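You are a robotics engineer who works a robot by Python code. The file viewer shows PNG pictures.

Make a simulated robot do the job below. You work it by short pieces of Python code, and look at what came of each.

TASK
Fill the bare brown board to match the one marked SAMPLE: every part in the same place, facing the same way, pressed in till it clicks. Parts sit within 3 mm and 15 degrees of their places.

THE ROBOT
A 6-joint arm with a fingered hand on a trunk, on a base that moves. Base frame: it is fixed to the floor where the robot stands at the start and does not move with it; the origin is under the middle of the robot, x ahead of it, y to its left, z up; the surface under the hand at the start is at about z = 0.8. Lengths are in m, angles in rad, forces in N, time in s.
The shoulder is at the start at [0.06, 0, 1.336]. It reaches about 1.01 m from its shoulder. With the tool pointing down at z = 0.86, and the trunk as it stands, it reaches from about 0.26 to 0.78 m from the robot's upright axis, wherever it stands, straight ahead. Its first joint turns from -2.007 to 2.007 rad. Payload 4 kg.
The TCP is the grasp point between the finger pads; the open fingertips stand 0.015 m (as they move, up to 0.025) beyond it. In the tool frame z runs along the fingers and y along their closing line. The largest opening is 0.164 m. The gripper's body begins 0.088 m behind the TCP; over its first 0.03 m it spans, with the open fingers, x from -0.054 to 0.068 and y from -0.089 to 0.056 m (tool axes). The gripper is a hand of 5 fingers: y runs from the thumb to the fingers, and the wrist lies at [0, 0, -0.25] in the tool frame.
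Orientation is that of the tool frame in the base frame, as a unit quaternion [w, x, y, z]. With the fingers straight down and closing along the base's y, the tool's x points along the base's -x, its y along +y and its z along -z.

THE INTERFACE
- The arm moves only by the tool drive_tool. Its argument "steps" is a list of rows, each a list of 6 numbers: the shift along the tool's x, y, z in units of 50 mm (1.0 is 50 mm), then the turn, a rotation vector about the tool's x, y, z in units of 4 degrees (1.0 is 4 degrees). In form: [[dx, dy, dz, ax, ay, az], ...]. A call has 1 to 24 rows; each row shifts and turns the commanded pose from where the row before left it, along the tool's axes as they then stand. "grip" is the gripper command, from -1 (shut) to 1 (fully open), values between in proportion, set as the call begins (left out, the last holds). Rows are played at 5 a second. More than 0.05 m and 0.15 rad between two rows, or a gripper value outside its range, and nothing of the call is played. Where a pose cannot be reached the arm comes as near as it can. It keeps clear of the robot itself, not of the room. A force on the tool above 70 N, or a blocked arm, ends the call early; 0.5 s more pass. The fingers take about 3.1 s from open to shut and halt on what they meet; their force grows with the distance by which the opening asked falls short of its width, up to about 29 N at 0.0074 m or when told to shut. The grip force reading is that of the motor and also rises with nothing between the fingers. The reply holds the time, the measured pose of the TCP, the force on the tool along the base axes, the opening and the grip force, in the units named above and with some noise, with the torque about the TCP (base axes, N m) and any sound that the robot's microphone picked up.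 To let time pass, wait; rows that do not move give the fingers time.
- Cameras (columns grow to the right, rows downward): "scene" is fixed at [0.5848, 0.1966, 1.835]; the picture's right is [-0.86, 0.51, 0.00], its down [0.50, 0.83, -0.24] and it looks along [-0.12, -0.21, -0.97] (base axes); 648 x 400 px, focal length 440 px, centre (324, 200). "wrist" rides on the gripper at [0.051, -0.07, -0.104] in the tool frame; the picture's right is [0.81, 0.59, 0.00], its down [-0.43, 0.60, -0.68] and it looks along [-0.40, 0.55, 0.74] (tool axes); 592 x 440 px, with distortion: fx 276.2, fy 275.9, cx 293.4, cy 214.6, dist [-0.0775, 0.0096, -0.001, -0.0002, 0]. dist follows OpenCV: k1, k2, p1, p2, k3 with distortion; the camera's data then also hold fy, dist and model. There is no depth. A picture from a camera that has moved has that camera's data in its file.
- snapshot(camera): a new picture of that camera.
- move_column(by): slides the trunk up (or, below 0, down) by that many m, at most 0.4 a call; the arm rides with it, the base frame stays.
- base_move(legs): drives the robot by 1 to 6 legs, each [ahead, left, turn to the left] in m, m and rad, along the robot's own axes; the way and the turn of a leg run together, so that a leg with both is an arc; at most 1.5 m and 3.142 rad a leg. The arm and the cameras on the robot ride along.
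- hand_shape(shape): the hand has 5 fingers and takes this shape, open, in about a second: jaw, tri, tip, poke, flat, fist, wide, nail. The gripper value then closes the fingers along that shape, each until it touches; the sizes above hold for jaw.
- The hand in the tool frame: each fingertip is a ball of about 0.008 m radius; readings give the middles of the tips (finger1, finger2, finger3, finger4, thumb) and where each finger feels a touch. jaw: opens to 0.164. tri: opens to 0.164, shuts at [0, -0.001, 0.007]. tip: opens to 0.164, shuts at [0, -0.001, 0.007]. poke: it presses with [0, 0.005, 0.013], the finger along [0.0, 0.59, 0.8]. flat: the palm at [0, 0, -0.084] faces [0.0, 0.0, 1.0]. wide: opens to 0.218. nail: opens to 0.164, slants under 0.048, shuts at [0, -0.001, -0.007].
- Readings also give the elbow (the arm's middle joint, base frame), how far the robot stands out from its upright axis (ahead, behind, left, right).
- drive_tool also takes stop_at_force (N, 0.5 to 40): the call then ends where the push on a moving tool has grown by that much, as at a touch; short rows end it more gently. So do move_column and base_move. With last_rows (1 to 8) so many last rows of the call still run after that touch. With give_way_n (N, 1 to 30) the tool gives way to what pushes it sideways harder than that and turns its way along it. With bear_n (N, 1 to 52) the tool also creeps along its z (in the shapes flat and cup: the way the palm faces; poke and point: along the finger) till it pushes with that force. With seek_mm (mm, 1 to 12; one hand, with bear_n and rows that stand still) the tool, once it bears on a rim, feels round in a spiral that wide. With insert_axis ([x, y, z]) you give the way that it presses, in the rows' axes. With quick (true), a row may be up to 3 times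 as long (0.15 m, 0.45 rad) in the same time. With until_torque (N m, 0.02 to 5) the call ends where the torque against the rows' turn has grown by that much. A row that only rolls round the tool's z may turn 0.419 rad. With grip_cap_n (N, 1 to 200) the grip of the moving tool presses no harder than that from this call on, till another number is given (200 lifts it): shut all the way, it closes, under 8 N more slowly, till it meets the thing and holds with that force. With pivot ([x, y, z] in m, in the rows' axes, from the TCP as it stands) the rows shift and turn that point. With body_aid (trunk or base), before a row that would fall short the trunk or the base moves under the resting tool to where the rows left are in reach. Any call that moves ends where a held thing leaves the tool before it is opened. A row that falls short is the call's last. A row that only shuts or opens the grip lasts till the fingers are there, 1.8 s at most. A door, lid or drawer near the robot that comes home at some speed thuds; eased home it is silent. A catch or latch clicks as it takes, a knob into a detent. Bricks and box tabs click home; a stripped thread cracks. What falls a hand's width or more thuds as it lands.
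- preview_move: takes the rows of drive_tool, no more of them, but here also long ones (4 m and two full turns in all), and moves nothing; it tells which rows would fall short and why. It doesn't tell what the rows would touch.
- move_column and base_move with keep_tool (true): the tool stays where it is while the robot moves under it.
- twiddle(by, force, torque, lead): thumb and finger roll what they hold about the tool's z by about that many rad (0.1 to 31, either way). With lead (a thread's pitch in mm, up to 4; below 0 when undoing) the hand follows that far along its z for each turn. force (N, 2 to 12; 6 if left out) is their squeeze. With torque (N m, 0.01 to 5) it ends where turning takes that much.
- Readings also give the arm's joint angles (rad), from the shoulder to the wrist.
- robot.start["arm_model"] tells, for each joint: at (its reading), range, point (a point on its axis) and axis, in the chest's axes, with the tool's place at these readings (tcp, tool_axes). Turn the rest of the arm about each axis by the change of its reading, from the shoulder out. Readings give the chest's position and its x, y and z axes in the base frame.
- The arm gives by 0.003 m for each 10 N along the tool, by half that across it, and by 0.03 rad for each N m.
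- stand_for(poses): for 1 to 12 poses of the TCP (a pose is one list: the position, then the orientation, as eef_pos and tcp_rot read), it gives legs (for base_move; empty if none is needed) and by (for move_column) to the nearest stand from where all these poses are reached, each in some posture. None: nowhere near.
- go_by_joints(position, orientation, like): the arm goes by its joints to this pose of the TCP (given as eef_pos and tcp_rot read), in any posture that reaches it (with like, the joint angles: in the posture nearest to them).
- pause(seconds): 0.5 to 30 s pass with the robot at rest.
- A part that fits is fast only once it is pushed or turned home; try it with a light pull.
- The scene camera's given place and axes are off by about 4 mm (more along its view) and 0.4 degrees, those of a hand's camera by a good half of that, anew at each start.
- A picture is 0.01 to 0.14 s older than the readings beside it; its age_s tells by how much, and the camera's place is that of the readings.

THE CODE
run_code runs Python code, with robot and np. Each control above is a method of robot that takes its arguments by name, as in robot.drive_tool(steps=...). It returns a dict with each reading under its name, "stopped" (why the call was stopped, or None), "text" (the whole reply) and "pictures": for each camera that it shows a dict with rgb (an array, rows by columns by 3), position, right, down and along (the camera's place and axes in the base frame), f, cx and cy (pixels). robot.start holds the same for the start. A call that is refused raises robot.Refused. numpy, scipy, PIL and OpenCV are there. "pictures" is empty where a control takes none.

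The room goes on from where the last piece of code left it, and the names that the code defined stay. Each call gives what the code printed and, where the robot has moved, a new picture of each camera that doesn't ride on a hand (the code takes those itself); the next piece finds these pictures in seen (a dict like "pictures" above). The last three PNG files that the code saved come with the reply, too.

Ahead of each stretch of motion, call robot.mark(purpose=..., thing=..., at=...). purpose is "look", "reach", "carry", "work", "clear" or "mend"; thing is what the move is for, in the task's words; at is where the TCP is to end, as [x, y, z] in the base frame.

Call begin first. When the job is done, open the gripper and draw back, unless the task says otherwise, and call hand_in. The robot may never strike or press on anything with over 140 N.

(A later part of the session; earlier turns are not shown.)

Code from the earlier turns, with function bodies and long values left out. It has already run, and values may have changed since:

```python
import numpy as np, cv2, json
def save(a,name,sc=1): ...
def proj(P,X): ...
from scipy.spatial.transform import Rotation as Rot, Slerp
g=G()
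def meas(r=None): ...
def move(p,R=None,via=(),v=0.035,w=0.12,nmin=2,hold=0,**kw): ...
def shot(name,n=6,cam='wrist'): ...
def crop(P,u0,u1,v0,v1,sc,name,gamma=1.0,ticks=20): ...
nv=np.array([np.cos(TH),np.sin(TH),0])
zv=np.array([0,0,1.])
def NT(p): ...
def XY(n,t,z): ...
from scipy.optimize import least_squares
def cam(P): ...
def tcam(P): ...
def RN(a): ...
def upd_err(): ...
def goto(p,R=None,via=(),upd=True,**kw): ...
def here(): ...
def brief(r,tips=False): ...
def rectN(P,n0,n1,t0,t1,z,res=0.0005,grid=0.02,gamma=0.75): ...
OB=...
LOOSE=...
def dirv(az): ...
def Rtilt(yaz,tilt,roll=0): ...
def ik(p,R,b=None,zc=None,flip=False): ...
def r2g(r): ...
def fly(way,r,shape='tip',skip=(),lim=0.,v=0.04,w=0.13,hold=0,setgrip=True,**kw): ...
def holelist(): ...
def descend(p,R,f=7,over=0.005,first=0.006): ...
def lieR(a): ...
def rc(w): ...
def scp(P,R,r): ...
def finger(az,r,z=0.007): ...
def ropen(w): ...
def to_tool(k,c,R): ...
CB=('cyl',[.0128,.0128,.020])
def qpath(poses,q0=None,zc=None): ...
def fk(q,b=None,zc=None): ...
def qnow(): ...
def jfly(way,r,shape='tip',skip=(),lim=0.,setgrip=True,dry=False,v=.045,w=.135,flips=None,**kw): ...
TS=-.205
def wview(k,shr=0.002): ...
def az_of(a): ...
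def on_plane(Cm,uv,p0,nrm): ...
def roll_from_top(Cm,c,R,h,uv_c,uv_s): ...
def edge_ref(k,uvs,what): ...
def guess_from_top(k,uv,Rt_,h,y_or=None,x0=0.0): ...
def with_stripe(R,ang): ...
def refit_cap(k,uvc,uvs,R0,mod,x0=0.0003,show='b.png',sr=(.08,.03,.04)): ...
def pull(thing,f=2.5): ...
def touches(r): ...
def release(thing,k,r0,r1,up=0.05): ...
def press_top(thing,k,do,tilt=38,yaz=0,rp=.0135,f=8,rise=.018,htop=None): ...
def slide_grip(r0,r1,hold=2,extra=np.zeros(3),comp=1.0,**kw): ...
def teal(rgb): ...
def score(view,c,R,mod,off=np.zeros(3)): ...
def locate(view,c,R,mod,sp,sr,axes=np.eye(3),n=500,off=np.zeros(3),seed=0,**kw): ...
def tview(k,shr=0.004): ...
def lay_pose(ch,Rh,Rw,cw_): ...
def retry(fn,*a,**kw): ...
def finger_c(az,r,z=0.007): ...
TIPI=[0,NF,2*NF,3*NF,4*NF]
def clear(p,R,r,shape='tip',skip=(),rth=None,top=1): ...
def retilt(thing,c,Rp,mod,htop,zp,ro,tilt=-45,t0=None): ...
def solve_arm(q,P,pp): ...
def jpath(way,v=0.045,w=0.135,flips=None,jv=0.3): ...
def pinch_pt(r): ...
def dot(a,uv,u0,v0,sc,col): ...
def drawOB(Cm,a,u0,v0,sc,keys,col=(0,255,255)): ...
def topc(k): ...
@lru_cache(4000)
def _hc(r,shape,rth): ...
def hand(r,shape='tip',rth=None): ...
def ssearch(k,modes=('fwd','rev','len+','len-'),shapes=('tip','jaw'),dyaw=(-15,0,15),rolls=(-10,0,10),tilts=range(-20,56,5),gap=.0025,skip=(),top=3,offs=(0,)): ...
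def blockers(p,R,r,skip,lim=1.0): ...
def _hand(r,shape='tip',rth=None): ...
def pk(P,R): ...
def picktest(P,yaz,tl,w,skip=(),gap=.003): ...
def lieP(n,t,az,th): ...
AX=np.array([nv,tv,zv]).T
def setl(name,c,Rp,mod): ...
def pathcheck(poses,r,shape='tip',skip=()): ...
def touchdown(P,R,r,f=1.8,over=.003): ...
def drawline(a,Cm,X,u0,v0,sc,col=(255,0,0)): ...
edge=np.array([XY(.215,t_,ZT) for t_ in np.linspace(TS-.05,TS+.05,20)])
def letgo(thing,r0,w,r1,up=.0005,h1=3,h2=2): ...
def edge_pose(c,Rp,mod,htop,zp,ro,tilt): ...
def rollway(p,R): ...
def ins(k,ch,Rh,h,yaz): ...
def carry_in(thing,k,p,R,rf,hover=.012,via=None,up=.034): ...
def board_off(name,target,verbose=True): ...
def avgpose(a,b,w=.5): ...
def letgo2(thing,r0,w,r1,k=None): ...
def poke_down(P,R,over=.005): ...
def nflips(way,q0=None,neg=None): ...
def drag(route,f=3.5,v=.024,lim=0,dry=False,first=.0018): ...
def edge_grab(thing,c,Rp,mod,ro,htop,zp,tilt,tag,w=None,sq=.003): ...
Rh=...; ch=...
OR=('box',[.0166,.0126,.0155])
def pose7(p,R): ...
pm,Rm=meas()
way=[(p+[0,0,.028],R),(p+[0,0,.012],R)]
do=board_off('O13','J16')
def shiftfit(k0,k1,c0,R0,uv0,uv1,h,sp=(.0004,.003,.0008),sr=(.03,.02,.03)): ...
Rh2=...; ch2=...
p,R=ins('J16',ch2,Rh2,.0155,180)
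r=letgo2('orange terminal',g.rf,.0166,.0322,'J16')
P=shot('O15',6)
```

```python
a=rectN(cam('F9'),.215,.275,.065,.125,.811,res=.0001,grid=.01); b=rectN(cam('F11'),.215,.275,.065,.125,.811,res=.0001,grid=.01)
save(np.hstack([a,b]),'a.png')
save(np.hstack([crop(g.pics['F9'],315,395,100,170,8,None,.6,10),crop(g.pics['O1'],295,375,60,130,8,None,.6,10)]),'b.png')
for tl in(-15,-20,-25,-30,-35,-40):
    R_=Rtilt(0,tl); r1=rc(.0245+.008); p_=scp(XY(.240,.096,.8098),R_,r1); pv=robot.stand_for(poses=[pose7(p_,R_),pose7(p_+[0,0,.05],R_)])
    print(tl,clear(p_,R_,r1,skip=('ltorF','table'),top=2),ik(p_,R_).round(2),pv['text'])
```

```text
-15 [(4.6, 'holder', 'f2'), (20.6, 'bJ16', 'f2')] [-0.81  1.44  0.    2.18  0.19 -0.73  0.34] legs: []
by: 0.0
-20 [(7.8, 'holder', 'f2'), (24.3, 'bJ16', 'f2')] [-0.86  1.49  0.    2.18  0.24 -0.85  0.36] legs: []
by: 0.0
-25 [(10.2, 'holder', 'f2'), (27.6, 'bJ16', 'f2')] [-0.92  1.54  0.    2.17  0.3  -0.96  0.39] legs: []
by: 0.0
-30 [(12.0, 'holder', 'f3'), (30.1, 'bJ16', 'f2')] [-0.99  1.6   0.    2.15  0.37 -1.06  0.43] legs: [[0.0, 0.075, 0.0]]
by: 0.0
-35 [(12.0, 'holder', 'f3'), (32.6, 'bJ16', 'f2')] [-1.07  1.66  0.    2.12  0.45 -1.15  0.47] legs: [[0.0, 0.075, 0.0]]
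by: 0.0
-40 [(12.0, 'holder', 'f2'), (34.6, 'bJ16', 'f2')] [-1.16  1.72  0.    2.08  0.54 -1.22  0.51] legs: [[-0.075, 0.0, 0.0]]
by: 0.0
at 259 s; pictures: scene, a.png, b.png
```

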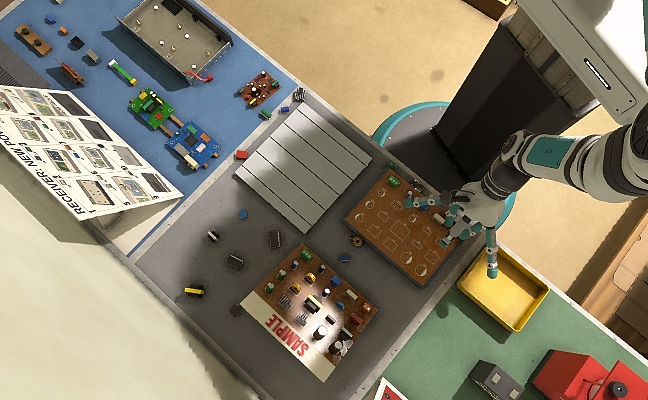

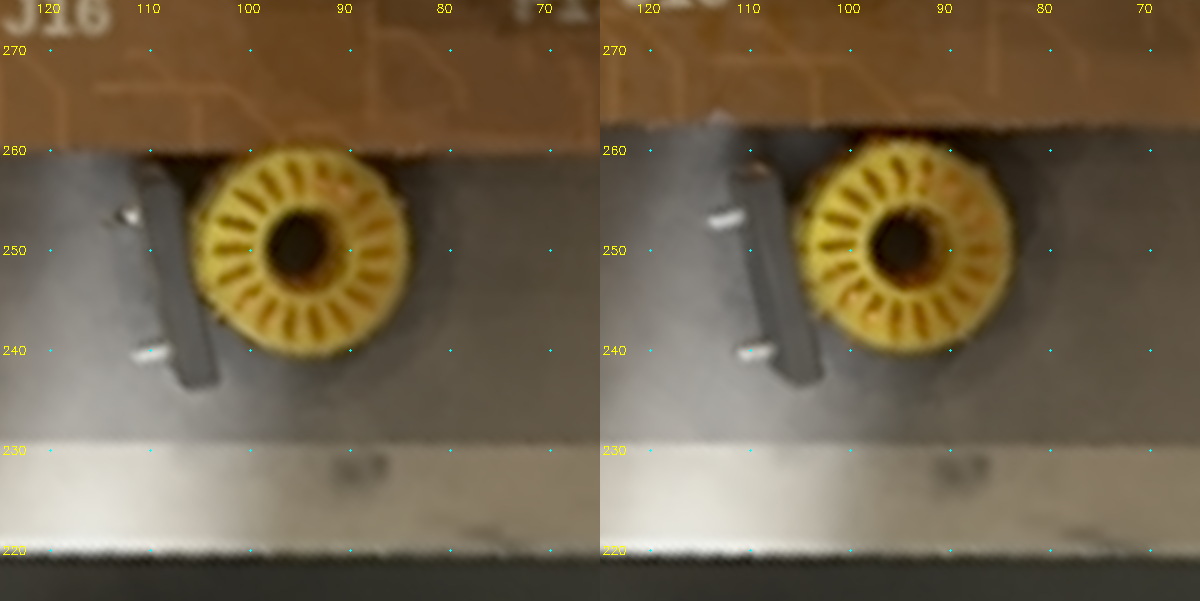

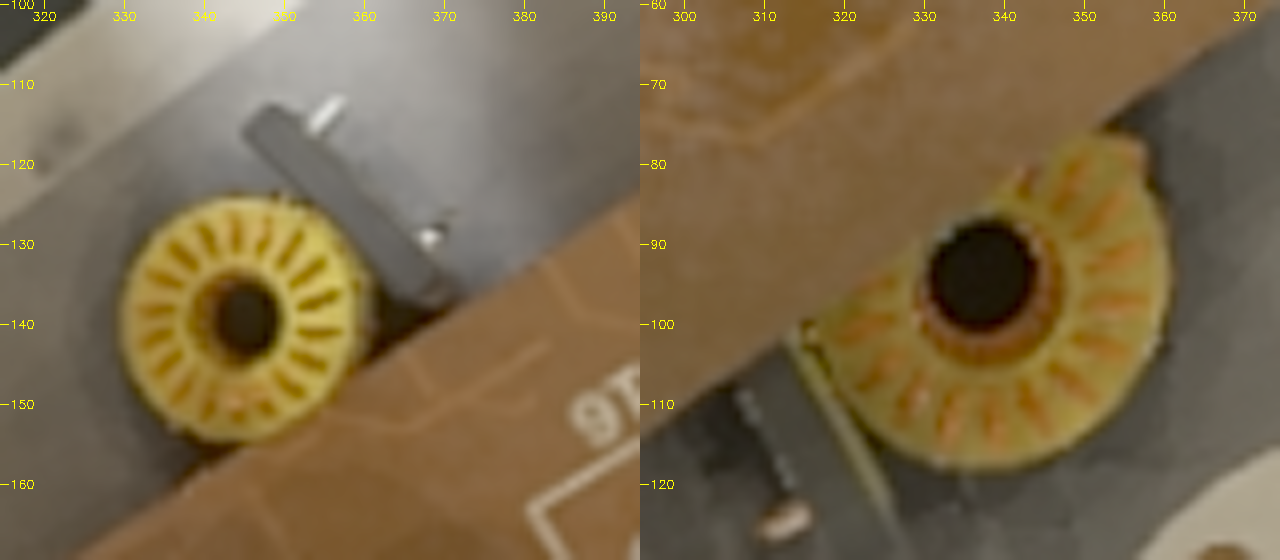

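```python
LOOSE['torF']=('L14',.2492,.0925,103); OB['ltorF']=(XY(.2492,.0925,.806),lieR(dirv(103)),np.array([.011,.006,.0122]))
print(CB)
c,Rp=lieP(.4905,-.030,-40,.0125)
cb,Rpb=locate(wview('P1'),c,Rp,CB,(.0015,.0015,.0004),(.005,.005,.05),axes=AX,show='b.png'); print(NT(cb),az_of(-Rpb[:,2])); setl('blC',cb,Rpb,CB)
out=[]
for shape in('jaw','tip'):
  for yaz in range(-180,180,12):
    for tl in(-8,-4,0,4,8):
      for rl in(-8,-4,0,4,8):
        R_=Rtilt(yaz,tl,rl); ro_=.0235; p_=np.r_[cb[:2],.8098]-R_@[0,0,.007]+zv*ro_*.8*np.sin(np.radians(np.hypot(tl,rl)))
        cl=min(clear(p_,R_,r_,shape,skip=('lblC','table')) for r_ in(ro_,.014)); out.append((cl[0]-.15*np.hypot(tl,rl),shape,yaz,tl,rl,cl))
out.sort(key=lambda x:-x[0])
for sh in('jaw','tip'): print([x[1:] for x in out if x[1]==sh][:8])
```

```text
('cyl', [0.0128, 0.0128, 0.02])
coarse [ 0.8 -0.6  0.2] [-0.1 -0.1  0.1] 21.9
fit d [-0.   0.1  0.2] rot [-0.1 -0.1 -0.8] sd [0.2 0.2 0.5] [0.3 0.3 0.8] n 60 rms 0.48 dims [12.8 12.8 20. ]
[ 0.4913 -0.0305  0.8066] -40.691546394395615
[('jaw', 36, -8, 0, (1.0, 'sample', 'f3')), ('jaw', -108, 8, 4, (1.0, 'sample', 'f1')), ('jaw', 108, -4, -8, (1.0, 'sample', 'f4')), ('jaw', 108, 0, -8, (0.8, 'holder', 'f1')), ('jaw', -108, 4, 4, (0.2, 'sample', 'f1')), ('jaw', 108, 0, -4, (-0.1, 'sample', 'f4')), ('jaw', -36, -4, 8, (0.5, 'holder', 'f4')), ('jaw', 36, -4, 0, (-0.3, 'stand', 'f3'))]
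[('tip', -180, 4, -4, (-0.1, 'sample', 'th')), ('tip', -180, 8, -4, (0.1, 'stand', 'f1')), ('tip', -180, 4, 0, (-0.8, 'stand', 'f4')), ('tip', -180, 8, 0, (-0.3, 'stand', 'f4')), ('tip', -180, 4, -8, (-0.6, 'stand', 'f1')), ('tip', -180, 8, -8, (-0.9, 'stand', 'f1')), ('tip', 0, -4, -8, (-1.4, 'sC19', 'f3')), ('tip', 0, -4, -4, (-2.1, 'sC19', 'f3'))]
at 259 s; pictures: b.png
```

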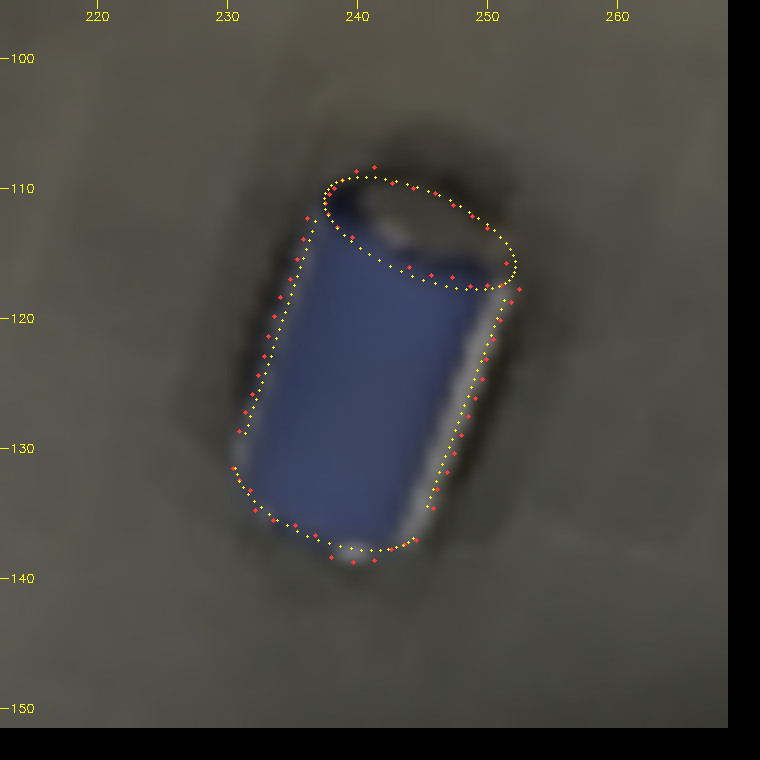

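```python
def cyl_gap(p_,R_,r_,shape,c_,Rp_,mod):
    Hs,nm=hand(r_,shape); L=(p_+Hs[TIPI,:3]@R_.T-c_)@Rp_; L[:,1]=0
    q=np.c_[np.abs(L[:,0])-mod[1][0]/2,np.maximum(L[:,2]-mod[1][2]/2,-L[:,2]-mod[1][2]/2-.002)]
    return (np.linalg.norm(np.maximum(q,0),axis=1)+np.minimum(q.max(1),0)-.008)*1e3
out=[]
for shape in('jaw','tip'):
  for yaz in list(range(-180,180,6)):
    for dn in(0,-.0015,-.003):
      for ro_ in(.021,.023):
        for tl,rl in((0,0),(3,0),(-3,0),(0,3),(0,-3)):
            R_=Rtilt(yaz,tl,rl); p_=np.r_[cb[:2],.8098]+nv*dn-R_@[0,0,.007]+zv*ro_*.8*np.sin(np.radians(np.hypot(tl,rl)))
            gp=cyl_gap(p_,R_,ro_,shape,cb,Rpb,CB).min()
            if gp<1.5: continue
            cl=clear(p_,R_,ro_,shape,skip=('lblC','table')); out.append((min(cl[0],gp-.5)-.15*np.hypot(tl,rl),shape,yaz,dn,ro_,tl,rl,round(gp,1),cl))
out.sort(key=lambda x:-x[0])
for sh in('jaw','tip'):
    for x in [x[1:] for x in out if x[1]==sh][:7]: print(x)
```

```text
('jaw', 174, 0, 0.023, 3, 0, np.float64(1.6), (-0.3, 'sample', 'th'))
('jaw', -114, 0, 0.023, 0, 3, np.float64(1.6), (-0.5, 'sample', 'f1'))
('jaw', 102, 0, 0.023, 0, -3, np.float64(1.6), (-0.7, 'sC19', 'f4'))
('jaw', -42, 0, 0.023, -3, 0, np.float64(1.6), (-0.9, 'sample', 'f2'))
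('jaw', 30, 0, 0.023, -3, 0, np.float64(1.6), (-1.2, 'sC19', 'f3'))
('jaw', 30, 0, 0.023, 0, -3, np.float64(1.6), (-1.5, 'sample', 'f3'))
('jaw', -150, -0.0015, 0.023, 3, 0, np.float64(1.9), (-1.7, 'sK18', 'th'))
('tip', -180, 0, 0.023, 3, 0, np.float64(2.2), (-0.8, 'sample', 'f4'))
('tip', -6, -0.0015, 0.023, -3, 0, np.float64(1.9), (-2.0, 'sK18', 'f2'))
('tip', -180, 0, 0.023, 0, -3, np.float64(2.2), (-2.6, 'sample', 'th'))
('tip', -6, 0, 0.023, -3, 0, np.float64(3.0), (-2.8, 'sK18', 'f2'))
('tip', -12, -0.0015, 0.023, -3, 0, np.float64(1.7), (-3.1, 'sK18', 'f2'))
('tip', -180, 0, 0.023, 0, 0, np.float64(2.2), (-3.8, 'sample', 'f4'))
('tip', -6, -0.0015, 0.023, 0, 3, np.float64(1.9), (-3.6, 'sK18', 'f2'))
at 259 s; pictures: none, as the robot has not moved
```

```python
Rj=Rtilt(-41,0); pj=np.r_[cb[:2],.8098+.007]
robot.mark(purpose='reach',thing='blue capacitor',at=list(pj))
pw=XY(.475,-.03,.915); print(clear(pw,Rj,.09,'jaw',top=2))
way=[(here()+[0,0,.03],g.R),(XY(.36,.09,.925),Rtilt(130,18)),(XY(.43,.03,.925),Rtilt(45,6)),(pw,Rj)]
fl=nflips(way); print([ik(a,b,flip=f).round(2) for (a,b),f in zip(way,fl)])
ps=jfly(way,.0322,flips=fl,dry=True,lim=-3,skip=('holder',),w=.147)
for dz,r_ in((.02,.03),(.012,.024),(.007,.023),(.003,.021),(0,.0195),(0,.015)): print(dz,r_,clear(pj+[0,0,dz],Rj,r_,'jaw',skip=('lblC','table'),top=2))
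```

```text
[(25.6, 'sT8', 'f2'), (29.3, 'sL14', 'f2')]
[array([-0.81,  1.23,  0.  ,  2.31,  0.29, -0.97, -2.8 ]), array([-0.72,  1.03,  0.  ,  2.07, -1.76,  0.31, -0.11]), array([-0.41,  1.09,  0.  ,  1.76, -0.18,  0.38, -0.52]), array([-0.25,  1.14,  0.  ,  1.66,  0.  ,  0.35,  0.66])]
clearance -0.2 ('bC19', 'f1') 6 / 34
every row is in reach
fingertips at the last pose, as now bent (base frame): [[0.295, 0.193, 0.938], [0.405, 0.184, 0.915], [0.436, 0.161, 0.916], [0.474, 0.056, 0.941], [0.386, 0.127, 0.921]] 34
0.02 0.03 [(1.0, 'sC19', 'f2'), (2.2, 'sample', 'f2')]
0.012 0.024 [(1.0, 'sC19', 'f2'), (3.4, 'sK18', 'f2')]
0.007 0.023 [(0.6, 'sC19', 'f2'), (0.6, 'sample', 'f2')]
0.003 0.021 [(-0.0, 'sample', 'f2'), (0.8, 'sC19', 'f2')]
0 0.0195 [(-2.1, 'sample', 'f2'), (-1.7, 'stand', 'f2')]
0 0.015 [(0.7, 'sC19', 'f2'), (1.5, 'sample', 'f2')]
at 259 s; pictures: scene
```

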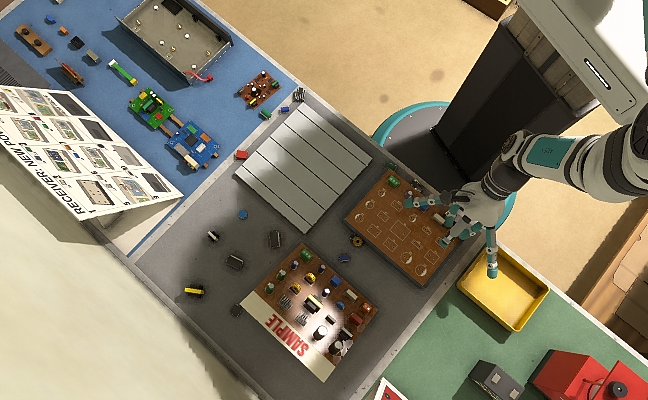

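```python
def lean(R_,az,deg): return Rot.from_rotvec(np.cross(zv,dirv(az))*np.radians(deg)).as_matrix()@R_
for yz in(-41,-36):
 for ln in(0,2,4):
  for dn in(0,-.002):
    R_=lean(Rtilt(yz,0),180,ln); p_=np.r_[cb[:2],.8098+.016*np.sin(np.radians(ln))]+nv*dn-R_@[0,0,.007]
    print(yz,ln,dn,[clear(p_+[0,0,dz],R_,r_,'jaw',skip=('lblC','table'))[:2] for dz,r_ in((.02,.026),(.007,.023),(0,.0195),(0,.016))],cyl_gap(p_,R_,.023,'jaw',cb,Rpb,CB).round(1))
```

```text
-41 0 0 [(1.6, 'sC19'), (0.6, 'sC19'), (-2.1, 'sample'), (0.6, 'sC19')] [7.5 1.7 1.7 7.4 5. ]
-41 0 -0.002 [(1.9, 'sC19'), (0.6, 'sC19'), (-0.5, 'sample'), (0.7, 'sC19')] [ 6.2 -0.3  1.9  8.7  6.5]
-41 2 0 [(2.4, 'sC19'), (0.9, 'sC19'), (-0.3, 'sample'), (1.2, 'sC19')] [7.5 1.7 1.7 7.4 5. ]
-41 2 -0.002 [(3.2, 'sC19'), (1.0, 'sC19'), (0.9, 'sC19'), (1.4, 'sC19')] [ 6.2 -0.3  1.9  8.7  6.5]
-41 4 0 [(2.6, 'sC19'), (1.0, 'sC19'), (0.9, 'sC19'), (1.2, 'sC19')] [7.5 1.7 1.7 7.4 5. ]
-41 4 -0.002 [(3.7, 'sC19'), (1.1, 'sC19'), (0.9, 'sC19'), (1.4, 'sC19')] [ 6.2 -0.3  1.9  8.7  6.5]
-36 0 0 [(0.0, 'sK18'), (-0.6, 'sK18'), (-1.8, 'sample'), (-0.6, 'sK18')] [6.8 2.2 1.5 8.  4.9]
-36 0 -0.002 [(1.2, 'sK18'), (-0.6, 'sK18'), (-0.6, 'sK18'), (-0.6, 'sK18')] [5.5 0.3 1.2 9.3 6.4]
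-36 2 0 [(1.0, 'sK18'), (-0.4, 'sK18'), (-0.6, 'sK18'), (-0.5, 'sK18')] [6.8 2.2 1.5 8.  4.9]
-36 2 -0.002 [(2.2, 'sK18'), (-0.1, 'sK18'), (-0.5, 'sK18'), (-0.3, 'sK18')] [5.5 0.3 1.2 9.3 6.4]
-36 4 0 [(2.5, 'sK18'), (0.0, 'sK18'), (-0.3, 'sK18'), (0.5, 'sK18')] [6.8 2.1 1.5 8.  4.9]
-36 4 -0.002 [(3.6, 'sK18'), (1.1, 'sK18'), (0.6, 'sK18'), (1.1, 'sK18')] [5.5 0.2 1.2 9.3 6.4]
at 259 s; pictures: none, as the robot has not moved
```

```python
Rj=lean(Rtilt(-41.5,0),180,3); pj=np.r_[cb[:2],.8106]-nv*.001-Rj@[0,0,.007]
way=[(here()+[0,0,.035],g.R),(XY(.35,.10,.94),Rtilt(135,16)),(XY(.43,.03,.93),Rtilt(45,6)),(pw,Rj)]
r=jfly(way,.0322,flips=nflips(way),lim=-3,skip=('holder',),w=.147,setgrip=False)
r=robot.hand_shape(shape='jaw'); g.last=r; upd_err(); print(r['fingertips'])
g.r0=.09; r=fly([(pj+[0,0,.06],Rj),(pj+[0,0,.028],Rj)],.0235,'jaw',v=.006,skip=('lblC',)); g.r0=None; print(r['fingertips'])
P=shot('B1',6); save(np.clip(P['avg'],0,255).astype(np.uint8),'a.png')
Cm=cam('B1'); a=crop(Cm,200,400,90,290,4,None,.7,10); save(drawOB(Cm,a,200,90,4,['sample','sK18','sC19','lblC']),'b.png')
```

```text
clearance 3.8 ('bJ16', 'f2') 0 / 35
t 267.1 ntz [ 0.4757 -0.0313  0.9159] err [ 1.1 -1.   0.9] deg [-0.2  0.1 -0.2] F [-0.6, 0.4, 0.2] w 0.0473 gf 0.0 stop 
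[[0.0867, -0.0272, 0.0071], [0.0518, 0.072, 0.0083], [-0.0521, 0.0711, 0.007], [-0.0859, -0.0275, 0.0058], [0.0007, -0.0889, 0.0074]]
clearance 3.3 ('sC19', 'f2') 10 / 14
t 271.4 ntz [ 0.4885 -0.0305  0.8459] err [-1.4 -0.5  0.3] deg [-0.3 -0.  -0.2] F [-0.2, 1.1, 0.7] w 0.0299 gf 0.1 stop 
[[0.0174, -0.0051, 0.0044], [0.0097, 0.0136, 0.0045], [-0.0102, 0.0134, 0.0038], [-0.0163, -0.0043, 0.0033], [0.0, -0.0212, 0.0061]]
at 271 s; pictures: scene, a.png, b.png
```

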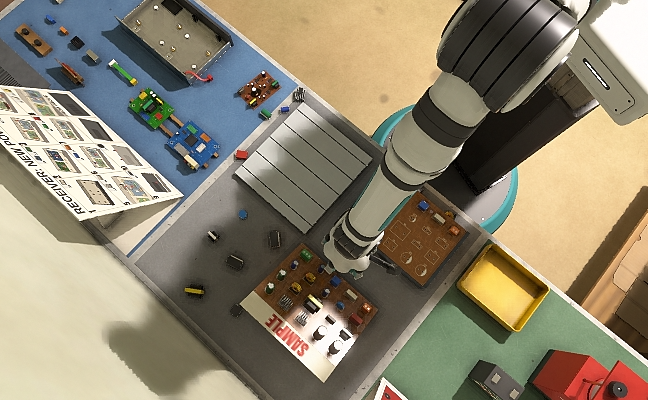

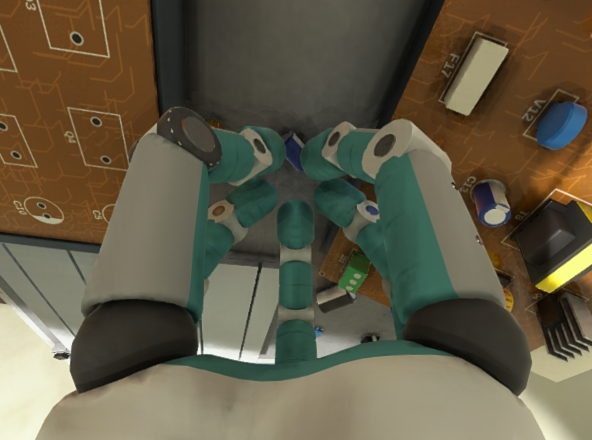

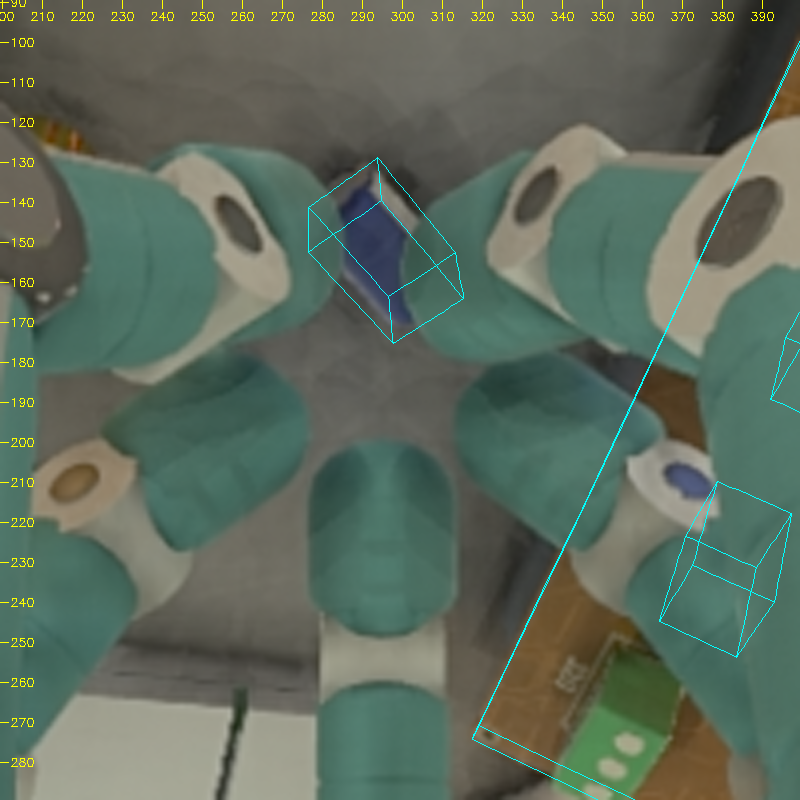

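```python
r=robot.pause(seconds=.8); g.last=r; brief(r,True); print(np.hypot(*np.array(r['fingertips'])[:,:2].T).round(4))
```

```text
t 272.2 ntz [ 0.4885 -0.0305  0.846 ] err [0.  0.  0.1] deg [-0.3 -0.  -0.2] F [-1.0, 0.2, 0.8] w 0.0306 gf 0.1 stop 
    mean force: [-0.09, -0.04, -0.12]
    tips [[0.0227, -0.0071, 0.0059], [0.0135, 0.0193, 0.0059], [-0.0136, 0.0192, 0.0053], [-0.0219, -0.0072, 0.0063], [0.0001, -0.0237, 0.0073]] q [-0.26, 1.311, 0.0, 1.525, 0.002, 0.253, 0.677]
[0.0238 0.0236 0.0235 0.0231 0.0237]
at 272 s; pictures: scene
```

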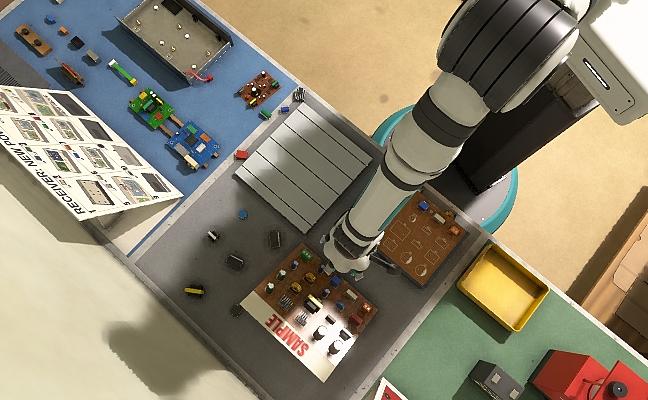

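```python
upd_err()
r=goto(pj+[0,0,.006],Rj,v=.005,stop_at_force=2.5)
if not r['stopped']:
    r=goto(pj-[0,0,.001],Rj,v=.002,stop_at_force=2.5,grip=r2g(.021),hold=1)
print(NT(meas()[0]-pj)*1e3,np.hypot(*np.array(r['fingertips'])[:,:2].T).round(4))
P=shot('B2',4); save(crop(P,220,380,110,270,5,None,.7,10),'a.png')
```

```text
t 273.7 ntz [ 0.4912 -0.0304  0.823 ] err [ 1.2  0.4 -0.6] deg [-0.1  0.2 -0.1] F [-0.2, -0.4, 0.2] w 0.0306 gf 0.2 stop 
t 275.4 ntz [ 0.4907 -0.0309  0.8207] err [-0.4 -0.6 -2.3] deg [-0.2  0.1 -0.2] F [-0.5, 0.7, 2.1] w 0.0263 gf 0.0 stop stopped in row 4: the force on the tool changed by as much a
    touch: [-, [0.0235, 0.0327, -0.0001], -, -, -]
[ 0.723  -0.4081  3.1096] [0.0195 0.0209 0.0204 0.0205 0.0265]
at 276 s; pictures: scene, a.png
```

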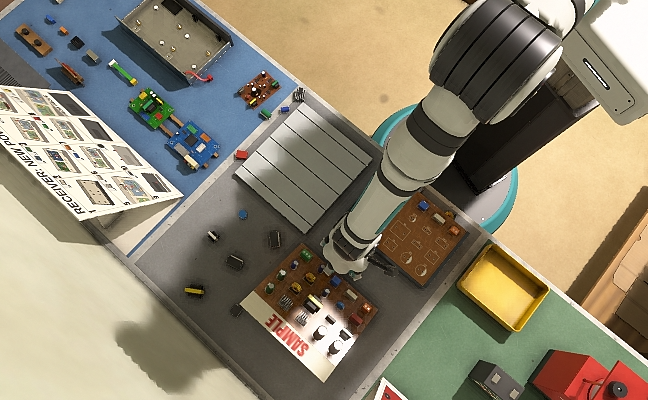

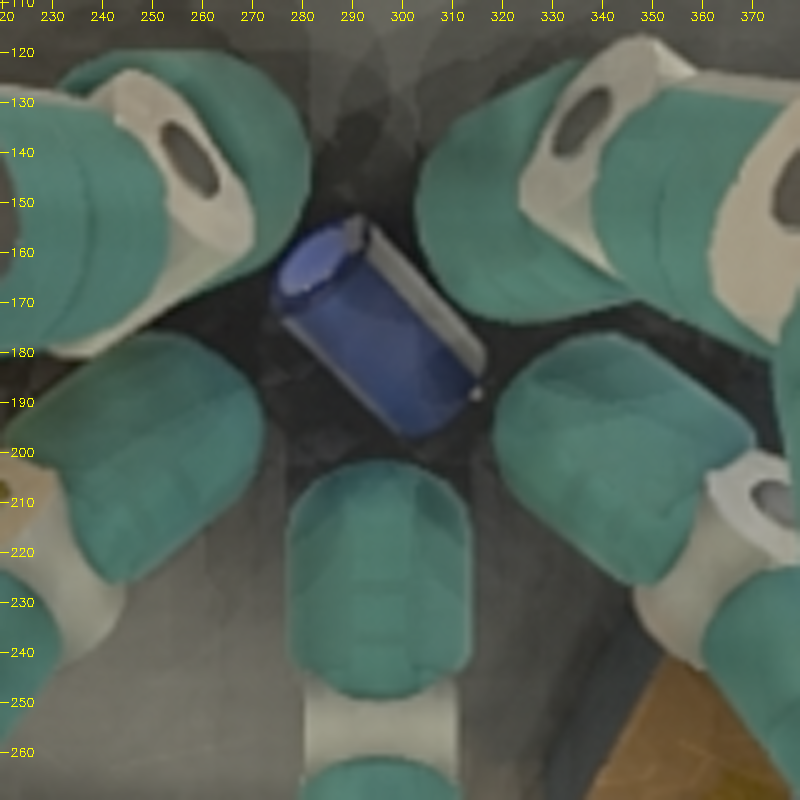

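```python
g.R=Rj
r=goto(pj+XY(-.003,0,-.0015),Rj,via=[(pj+XY(-.0025,0,.003),Rj)],v=.002,stop_at_force=2.5,upd=False); g.R=Rj
print(NT(meas()[0]-pj)*1e3)
if NT(meas()[0]-pj)[2]<.0015:
    r=move(g.p+[0,0,.0003],nmin=2,hold=3,grip=-1,grip_cap_n=5); print(r['fingertips'])
    P=shot('B3',4); save(crop(P,220,380,110,270,5,None,.7,10),'a.png')
```

```text
t 277.3 ntz [ 0.4853 -0.0293  0.8167] err [-1.9  0.5  0.6] deg [-0.2 -0.1 -0.2] F [-0.3, -1.0, 0.7] w 0.0263 gf 0.0 stop 
    touch: [-, [0.0267, 0.0358, -0.0034], -, -, -]
[-4.67    1.1134 -0.8904]
t 278.6 ntz [ 0.4881 -0.0294  0.8167] err [0.8 1.3 0.3] deg [-0.2 -0.1 -0.2] F [0.8, -0.1, 0.9] w 0.0152 gf 5.2 stop 
    mean force: [0.25, -0.01, 2.78]
    touch: [[0.0054, -0.0043, 0.0083], [0.0048, 0.0102, 0.0096], [-0.0061, 0.0094, 0.008], [-0.0057, -0.0029, 0.0094], [-0.0002, -0.0114, 0.0062]]
[[0.0114, -0.0032, 0.0061], [0.0099, 0.0138, 0.0071], [-0.0097, 0.013, 0.0063], [-0.0113, -0.0034, 0.0074], [0.0001, -0.0172, 0.0061]]
at 279 s; pictures: scene, a.png
```

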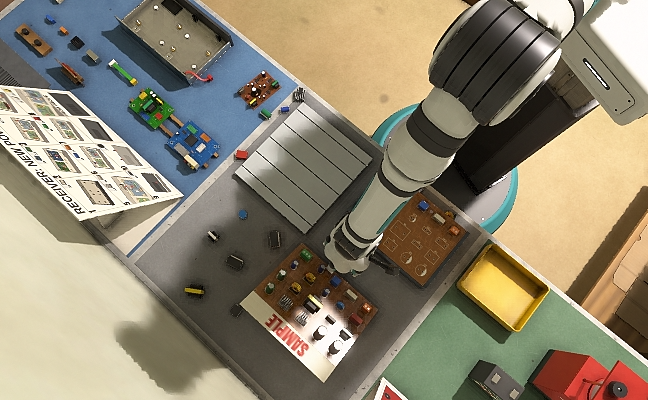

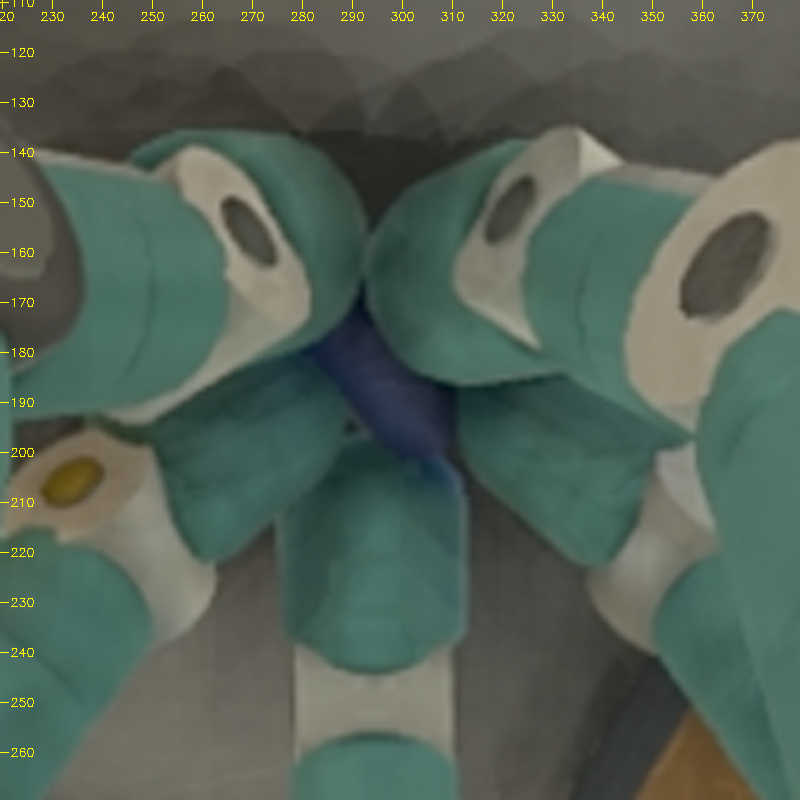

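```python
del OB['lblC']; upd_err()
Rl=Rtilt(0,0); pl=XY(.2285,TS,.8168)
robot.mark(purpose='carry',thing='blue capacitor',at=list(pl))
way=[(here()+XY(-.002,0,.035),g.R),(XY(.46,-.05,.895),Rtilt(-35,0)),(XY(.34,-.16,.885),Rtilt(-12,0)),(pl+XY(.005,0,.03),Rl),(pl+[0,0,.005],Rl)]
fl=nflips(way); print([ik(a,b,flip=f).round(2) for (a,b),f in zip(way,fl)])
r=jfly(way,.016,'jaw',flips=fl,setgrip=False,lim=-2,v=.03)
P=shot('B4',4); a=crop(P,200,400,90,290,4,None,.7,10); drawline(a,cam('B4'),edge,200,90,4); save(a,'a.png')
```

```text
[array([-0.25,  1.3 ,  0.  ,  1.54,  0.01,  0.25,  0.65]), array([-0.21,  1.17,  0.  ,  1.67,  0.  ,  0.3 ,  0.51]), array([ 0.09,  1.13,  0.  ,  1.93, -0.  ,  0.08, -0.19]), array([ 0.34,  1.22,  0.  ,  2.03,  0.  , -0.11, -0.65]), array([ 0.35,  1.29,  0.  ,  1.98,  0.  , -0.14, -0.66])]
clearance 5.0 ('table', 'th') 14 / 15
t 282.2 ntz [ 0.2276 -0.2061  0.8218] err [-0.5 -1.4  0. ] deg [-0.6 -0.  -0.2] F [0.2, -0.4, -0.2] w 0.0133 gf 4.7 stop 
    touch: [[0.006, -0.0034, 0.0092], [0.0053, 0.0107, 0.0097], [-0.0063, 0.0093, 0.008], [-0.0055, -0.0026, 0.0091], [-0.0001, -0.0114, 0.0072]]
at 282 s; pictures: scene, a.png
```

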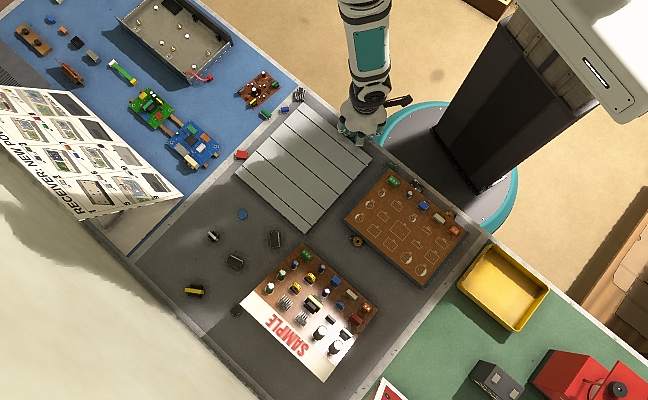

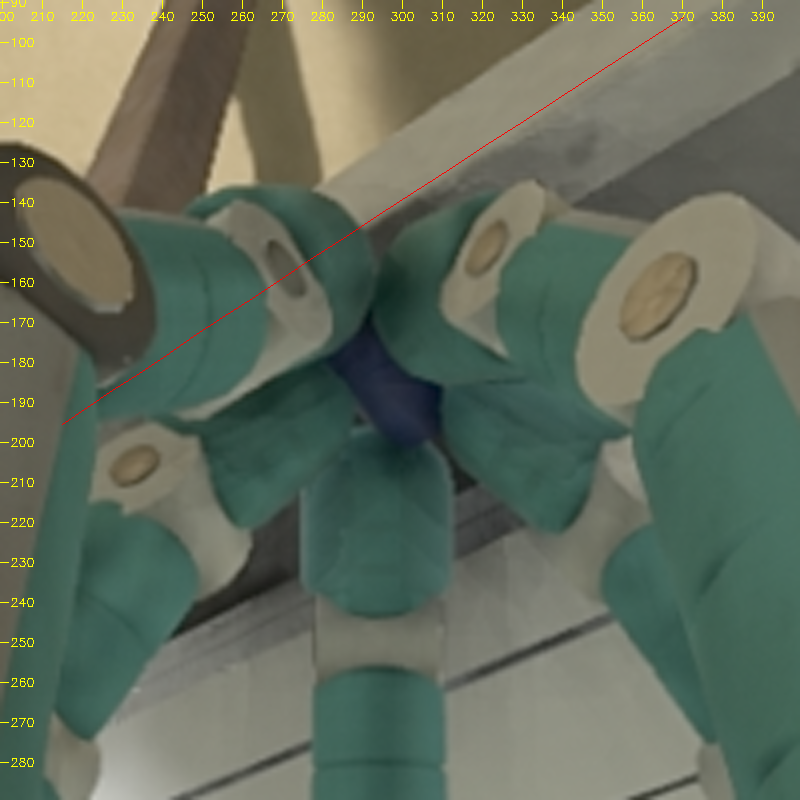

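```python
r=goto(pl+XY(.0005,0,-.003),Rl,v=.003,stop_at_force=1.5,upd=False); g.R=Rl
robot.mark(purpose='clear',thing='blue capacitor',at=list(here()+[0,0,.04]))
r=move(g.p+[0,0,.0005],nmin=2,hold=4,grip=r2g(.0255),grip_cap_n=12); print(np.hypot(*np.array(r['fingertips'])[:,:2].T).round(4))
P=shot('B5',6); a=crop(P,220,380,110,270,5,None,.7,10); drawline(a,cam('B5'),edge,220,110,5); save(a,'a.png')
c,Rp=lieP(.228,TS,0,.0128)
c,Rp=locate(wview('B5'),c,Rp,CB,(.002,.003,.0005),(.005,.005,.1),axes=AX,show='b.png'); print(NT(c),az_of(-Rp[:,2]))
```

```text
t 283.6 ntz [ 0.2269 -0.2051  0.8187] err [-1.   0.8 -3.1] deg [-0.1 -0.1 -0.2] F [-0.1, 0.3, 0.1] w 0.0141 gf 5.3 stop stopped in row 4: the force on the tool changed by as much a
    touch: [[0.0056, -0.0033, 0.0093], [0.005, 0.0104, 0.0092], [-0.0057, 0.0104, 0.007], [-0.0056, -0.0041, 0.0096], [0.0, -0.0113, 0.0069]]
t 286.2 ntz [ 0.2277 -0.2063  0.8178] err [ 1.2 -0.9 -1.4] deg [-0.1 -0.1 -0.2] F [-2.9, -1.2, 1.3] w 0.0354 gf 0.1 stop 
    mean force: [-2.27, -0.47, 1.15]
    touch: [-, [0.0189, 0.0319, 0.005], [-0.0195, 0.0322, 0.0052], -, -]
[0.0251 0.0245 0.0243 0.0252 0.0258]
coarse [-1.  -0.8  0.3] [-0.2  0.  -2.9] 24.5
fit d [0.1 0.3 0. ] rot [-0.  -0.1 -0.8] sd [0.3 0.2 0.4] [0.3 0.3 0.7] n 50 rms 0.56 dims [12.8 12.8 20. ]
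[ 0.2271 -0.2055  0.8067] -3.7078866269707897
at 286 s; pictures: scene, a.png, b.png
```

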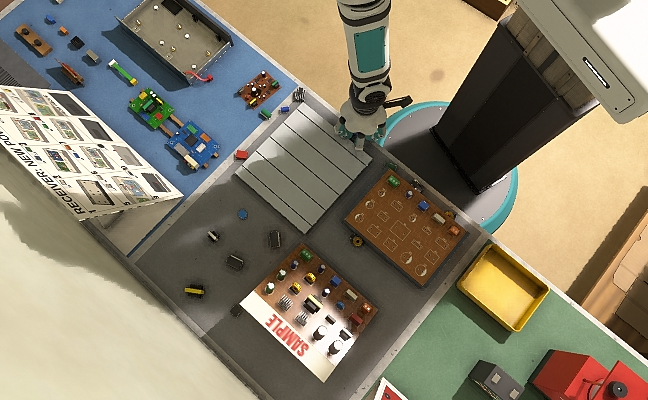

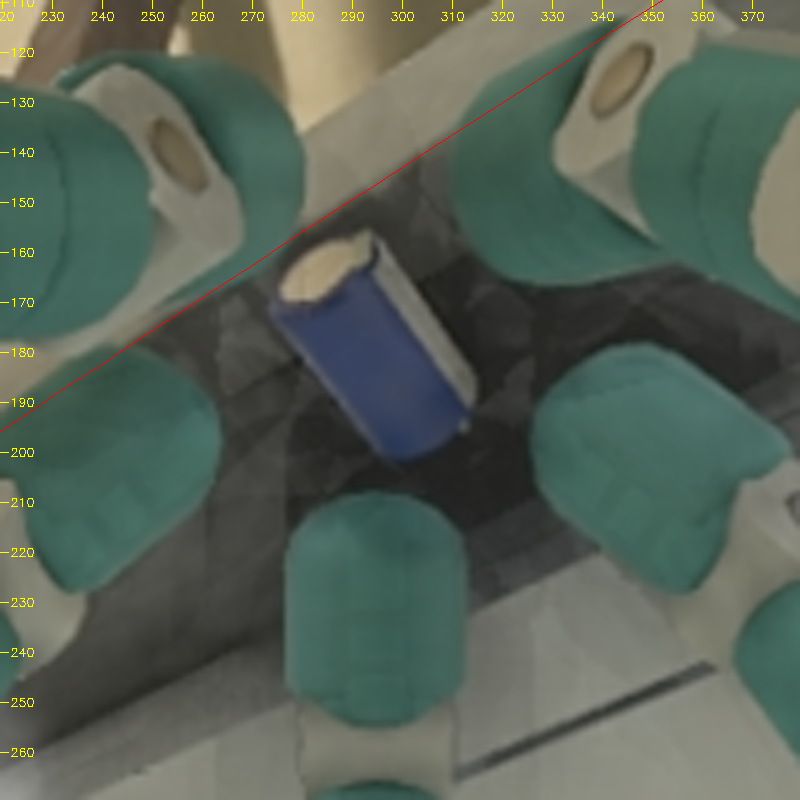

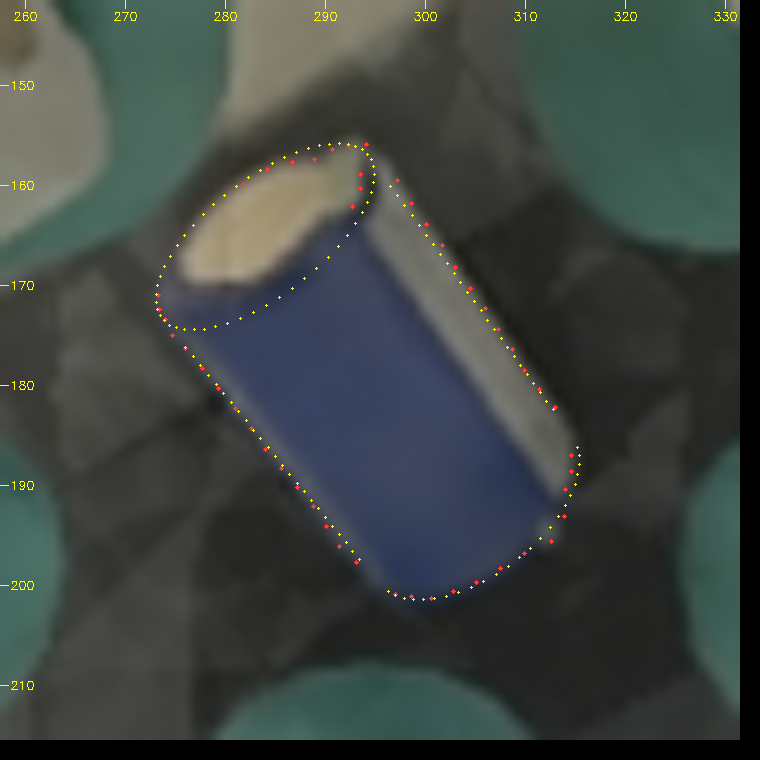

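```python
def to_edge(thing,name,c,Rp,mod,htop,tilt,tag,shape0,r0,w=None,lift=(-.002,0,.02),gap=.0045,zp=.8115):
    w=w or mod[1][0]; setl(name,c,Rp,mod); ro=rc(w+2*gap); Pk,R,p=edge_pose(c,Rp,mod,htop,zp,ro,tilt); t_=NT(c)[1]
    robot.mark(purpose='reach',thing=thing,at=list(p)); upd_err()
    az=az_of(R[:,1]); y0=az_of(g.R[:,1])
    Rq=Rtilt(az+(y0-az)*.3,-28); pq=XY(.205,t_,.862)
    way=[(here()+XY(*lift),g.R),(pq,Rq)]
    r=jfly(way,r0,shape0,flips=nflips(way),setgrip=False,skip=('l'+name,'table','plate'),w=.145)
    r=robot.hand_shape(shape='tip'); g.last=r; upd_err()
    g.r0=.09; way=[(p+XY(-.006,0,.04),Rtilt(az,tilt+7)),(p+XY(-.003,0,.02),R),(p+[0,0,.004],R)]
    try: r=jfly(way,ro,flips=nflips(way),v=.009,w=.07,skip=('l'+name,))
    finally: g.r0=None
    return edge_look(c,Rp,mod,ro,tag)+(ro,)
def edge_look(c,Rp,mod,ro,tag,**kw):
    P=shot(tag,6)
    c,Rp=locate(wview(tag),c,Rp,mod,(.001,.002,.0015),(.005,.005,.02),axes=AX,show='b.png',**kw); print(NT(c),az_of(-Rp[:,2]),NT(pinch_pt(ro)),g.last['fingertips'][1:3])
    a=crop(P,260,440,150,290,5,None,.7,10); drawline(a,cam(tag),edge,260,150,5); save(a,'a.png'); return c,Rp
c,Rp,ro=to_edge('blue capacitor','blC',c,Rp,CB,.004,-50,'B6','jaw',.0255)
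```

```text
clearance 65.8 ('lgrF', 'f1') 0 / 6
t 288.4 ntz [ 0.2058 -0.2033  0.8622] err [0.1 2.3 0.2] deg [ 0.1 -0.1  0.1] F [0.6, 0.1, -0.1] w 0.0354 gf 0.0 stop 
clearance 8.9 ('table', 'f2') 9 / 10
t 292.5 ntz [ 0.1978 -0.2029  0.7984] err [-1.4  0.4 -1.7] deg [ 0.1 -0.1  0. ] F [-1.0, -1.0, 0.4] w 0.0487 gf 0.0 stop 
coarse [ 0.5  0.5 -2.4] [ 0.1 -0.1  0.3] 26.1
fit d [ 0.9 -0.1  0.1] rot [-0.  -0.  -0.3] sd [0.9 0.4 0.1] [0.3 0.3 0.6] n 59 rms 0.44 dims [12.8 12.8 20. ]
[ 0.2285 -0.2051  0.8044] -3.657312503037624 [ 0.2199 -0.2043  0.8138] [[0.0191, 0.0264, 0.0068], [-0.0191, 0.0258, 0.006]]
at 293 s; pictures: scene, b.png, a.png
```

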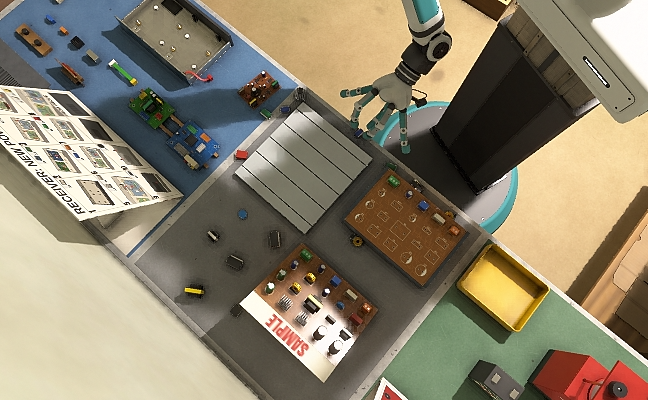

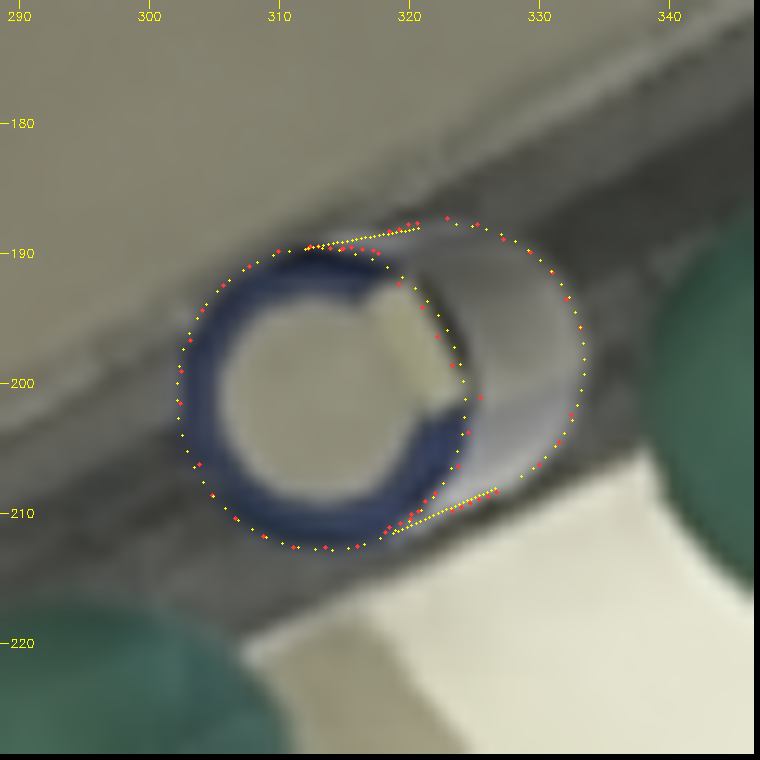

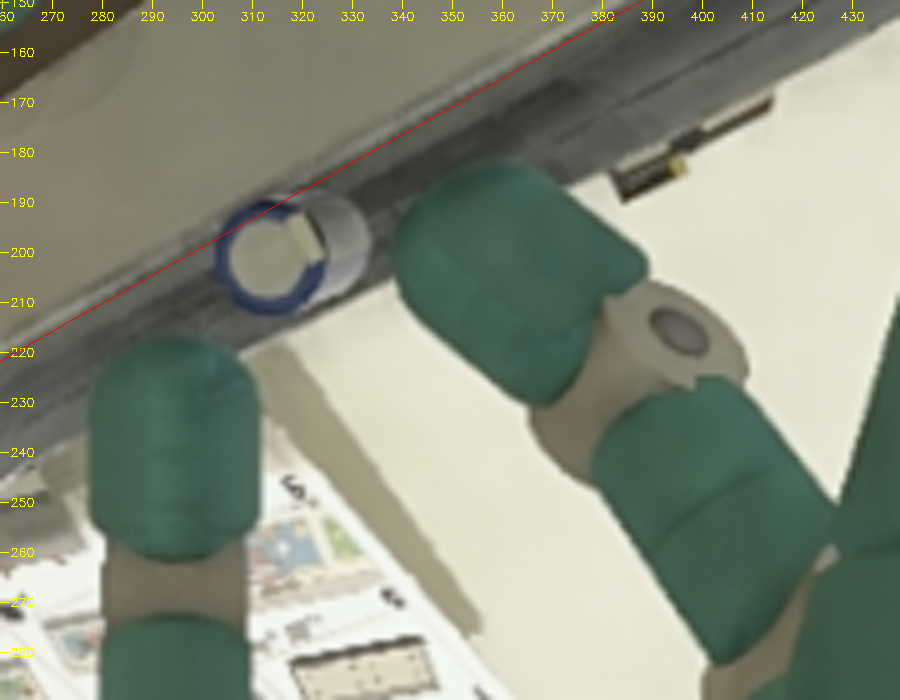

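```python
c=c-nv*.0006
ch,Rh=edge_grab('blue capacitor',c,Rp,CB,ro,.0045,c[2]+.0026,-50,'B7'); del OB['lblC']; print(ch,Rh.round(2))
save(crop(g.pics['B7b'],285,345,175,235,12,None,.6,5),'b.png')
```

```text
t 293.6 ntz [ 0.2014 -0.2055  0.7938] err [ 1.7 -1.7  2.3] deg [ 0.1 -0.2 -0. ] F [0.4, -0.5, -0.5] w 0.0487 gf 0.1 stop 
t 294.7 ntz [ 0.1994 -0.2031  0.791 ] err [-1.  -0.  -0.5] deg [ 0.2 -0.3 -0.1] F [0.0, -1.4, 3.8] w 0.05 gf 0.1 stop 
    touch: [-, [0.0211, 0.0241, 0.0157], [-0.0236, 0.0238, 0.016], -, -]
t 296.2 ntz [ 0.2059 -0.2049  0.7975] err [ 0.4 -1.1 -0.8] deg [ 0.1 -0.3 -0.1] F [1.3, 0.4, 2.8] w 0.0307 gf 4.8 stop 
    mean force: [0.26, -0.19, 0.68]
    touch: [-, [0.0133, 0.0163, 0.0126], [-0.0153, 0.0159, 0.0132], -, -]
t 297.9 ntz [ 0.2028 -0.2025  0.825 ] err [-1.4  0.9 -1.3] deg [-0.  -0.1 -0.2] F [-0.1, -0.4, -0.2] w 0.0258 gf 0.1 stop 
    touch: [-, [0.006, 0.017, 0.0093], [-0.0061, 0.017, 0.0087], -, -]
[0.0011 0.0193 0.0125] [[-1.    0.   -0.  ]
 [ 0.    0.77 -0.64]
 [ 0.   -0.64 -0.77]]
at 298 s; pictures: scene, a.png, b.png
```

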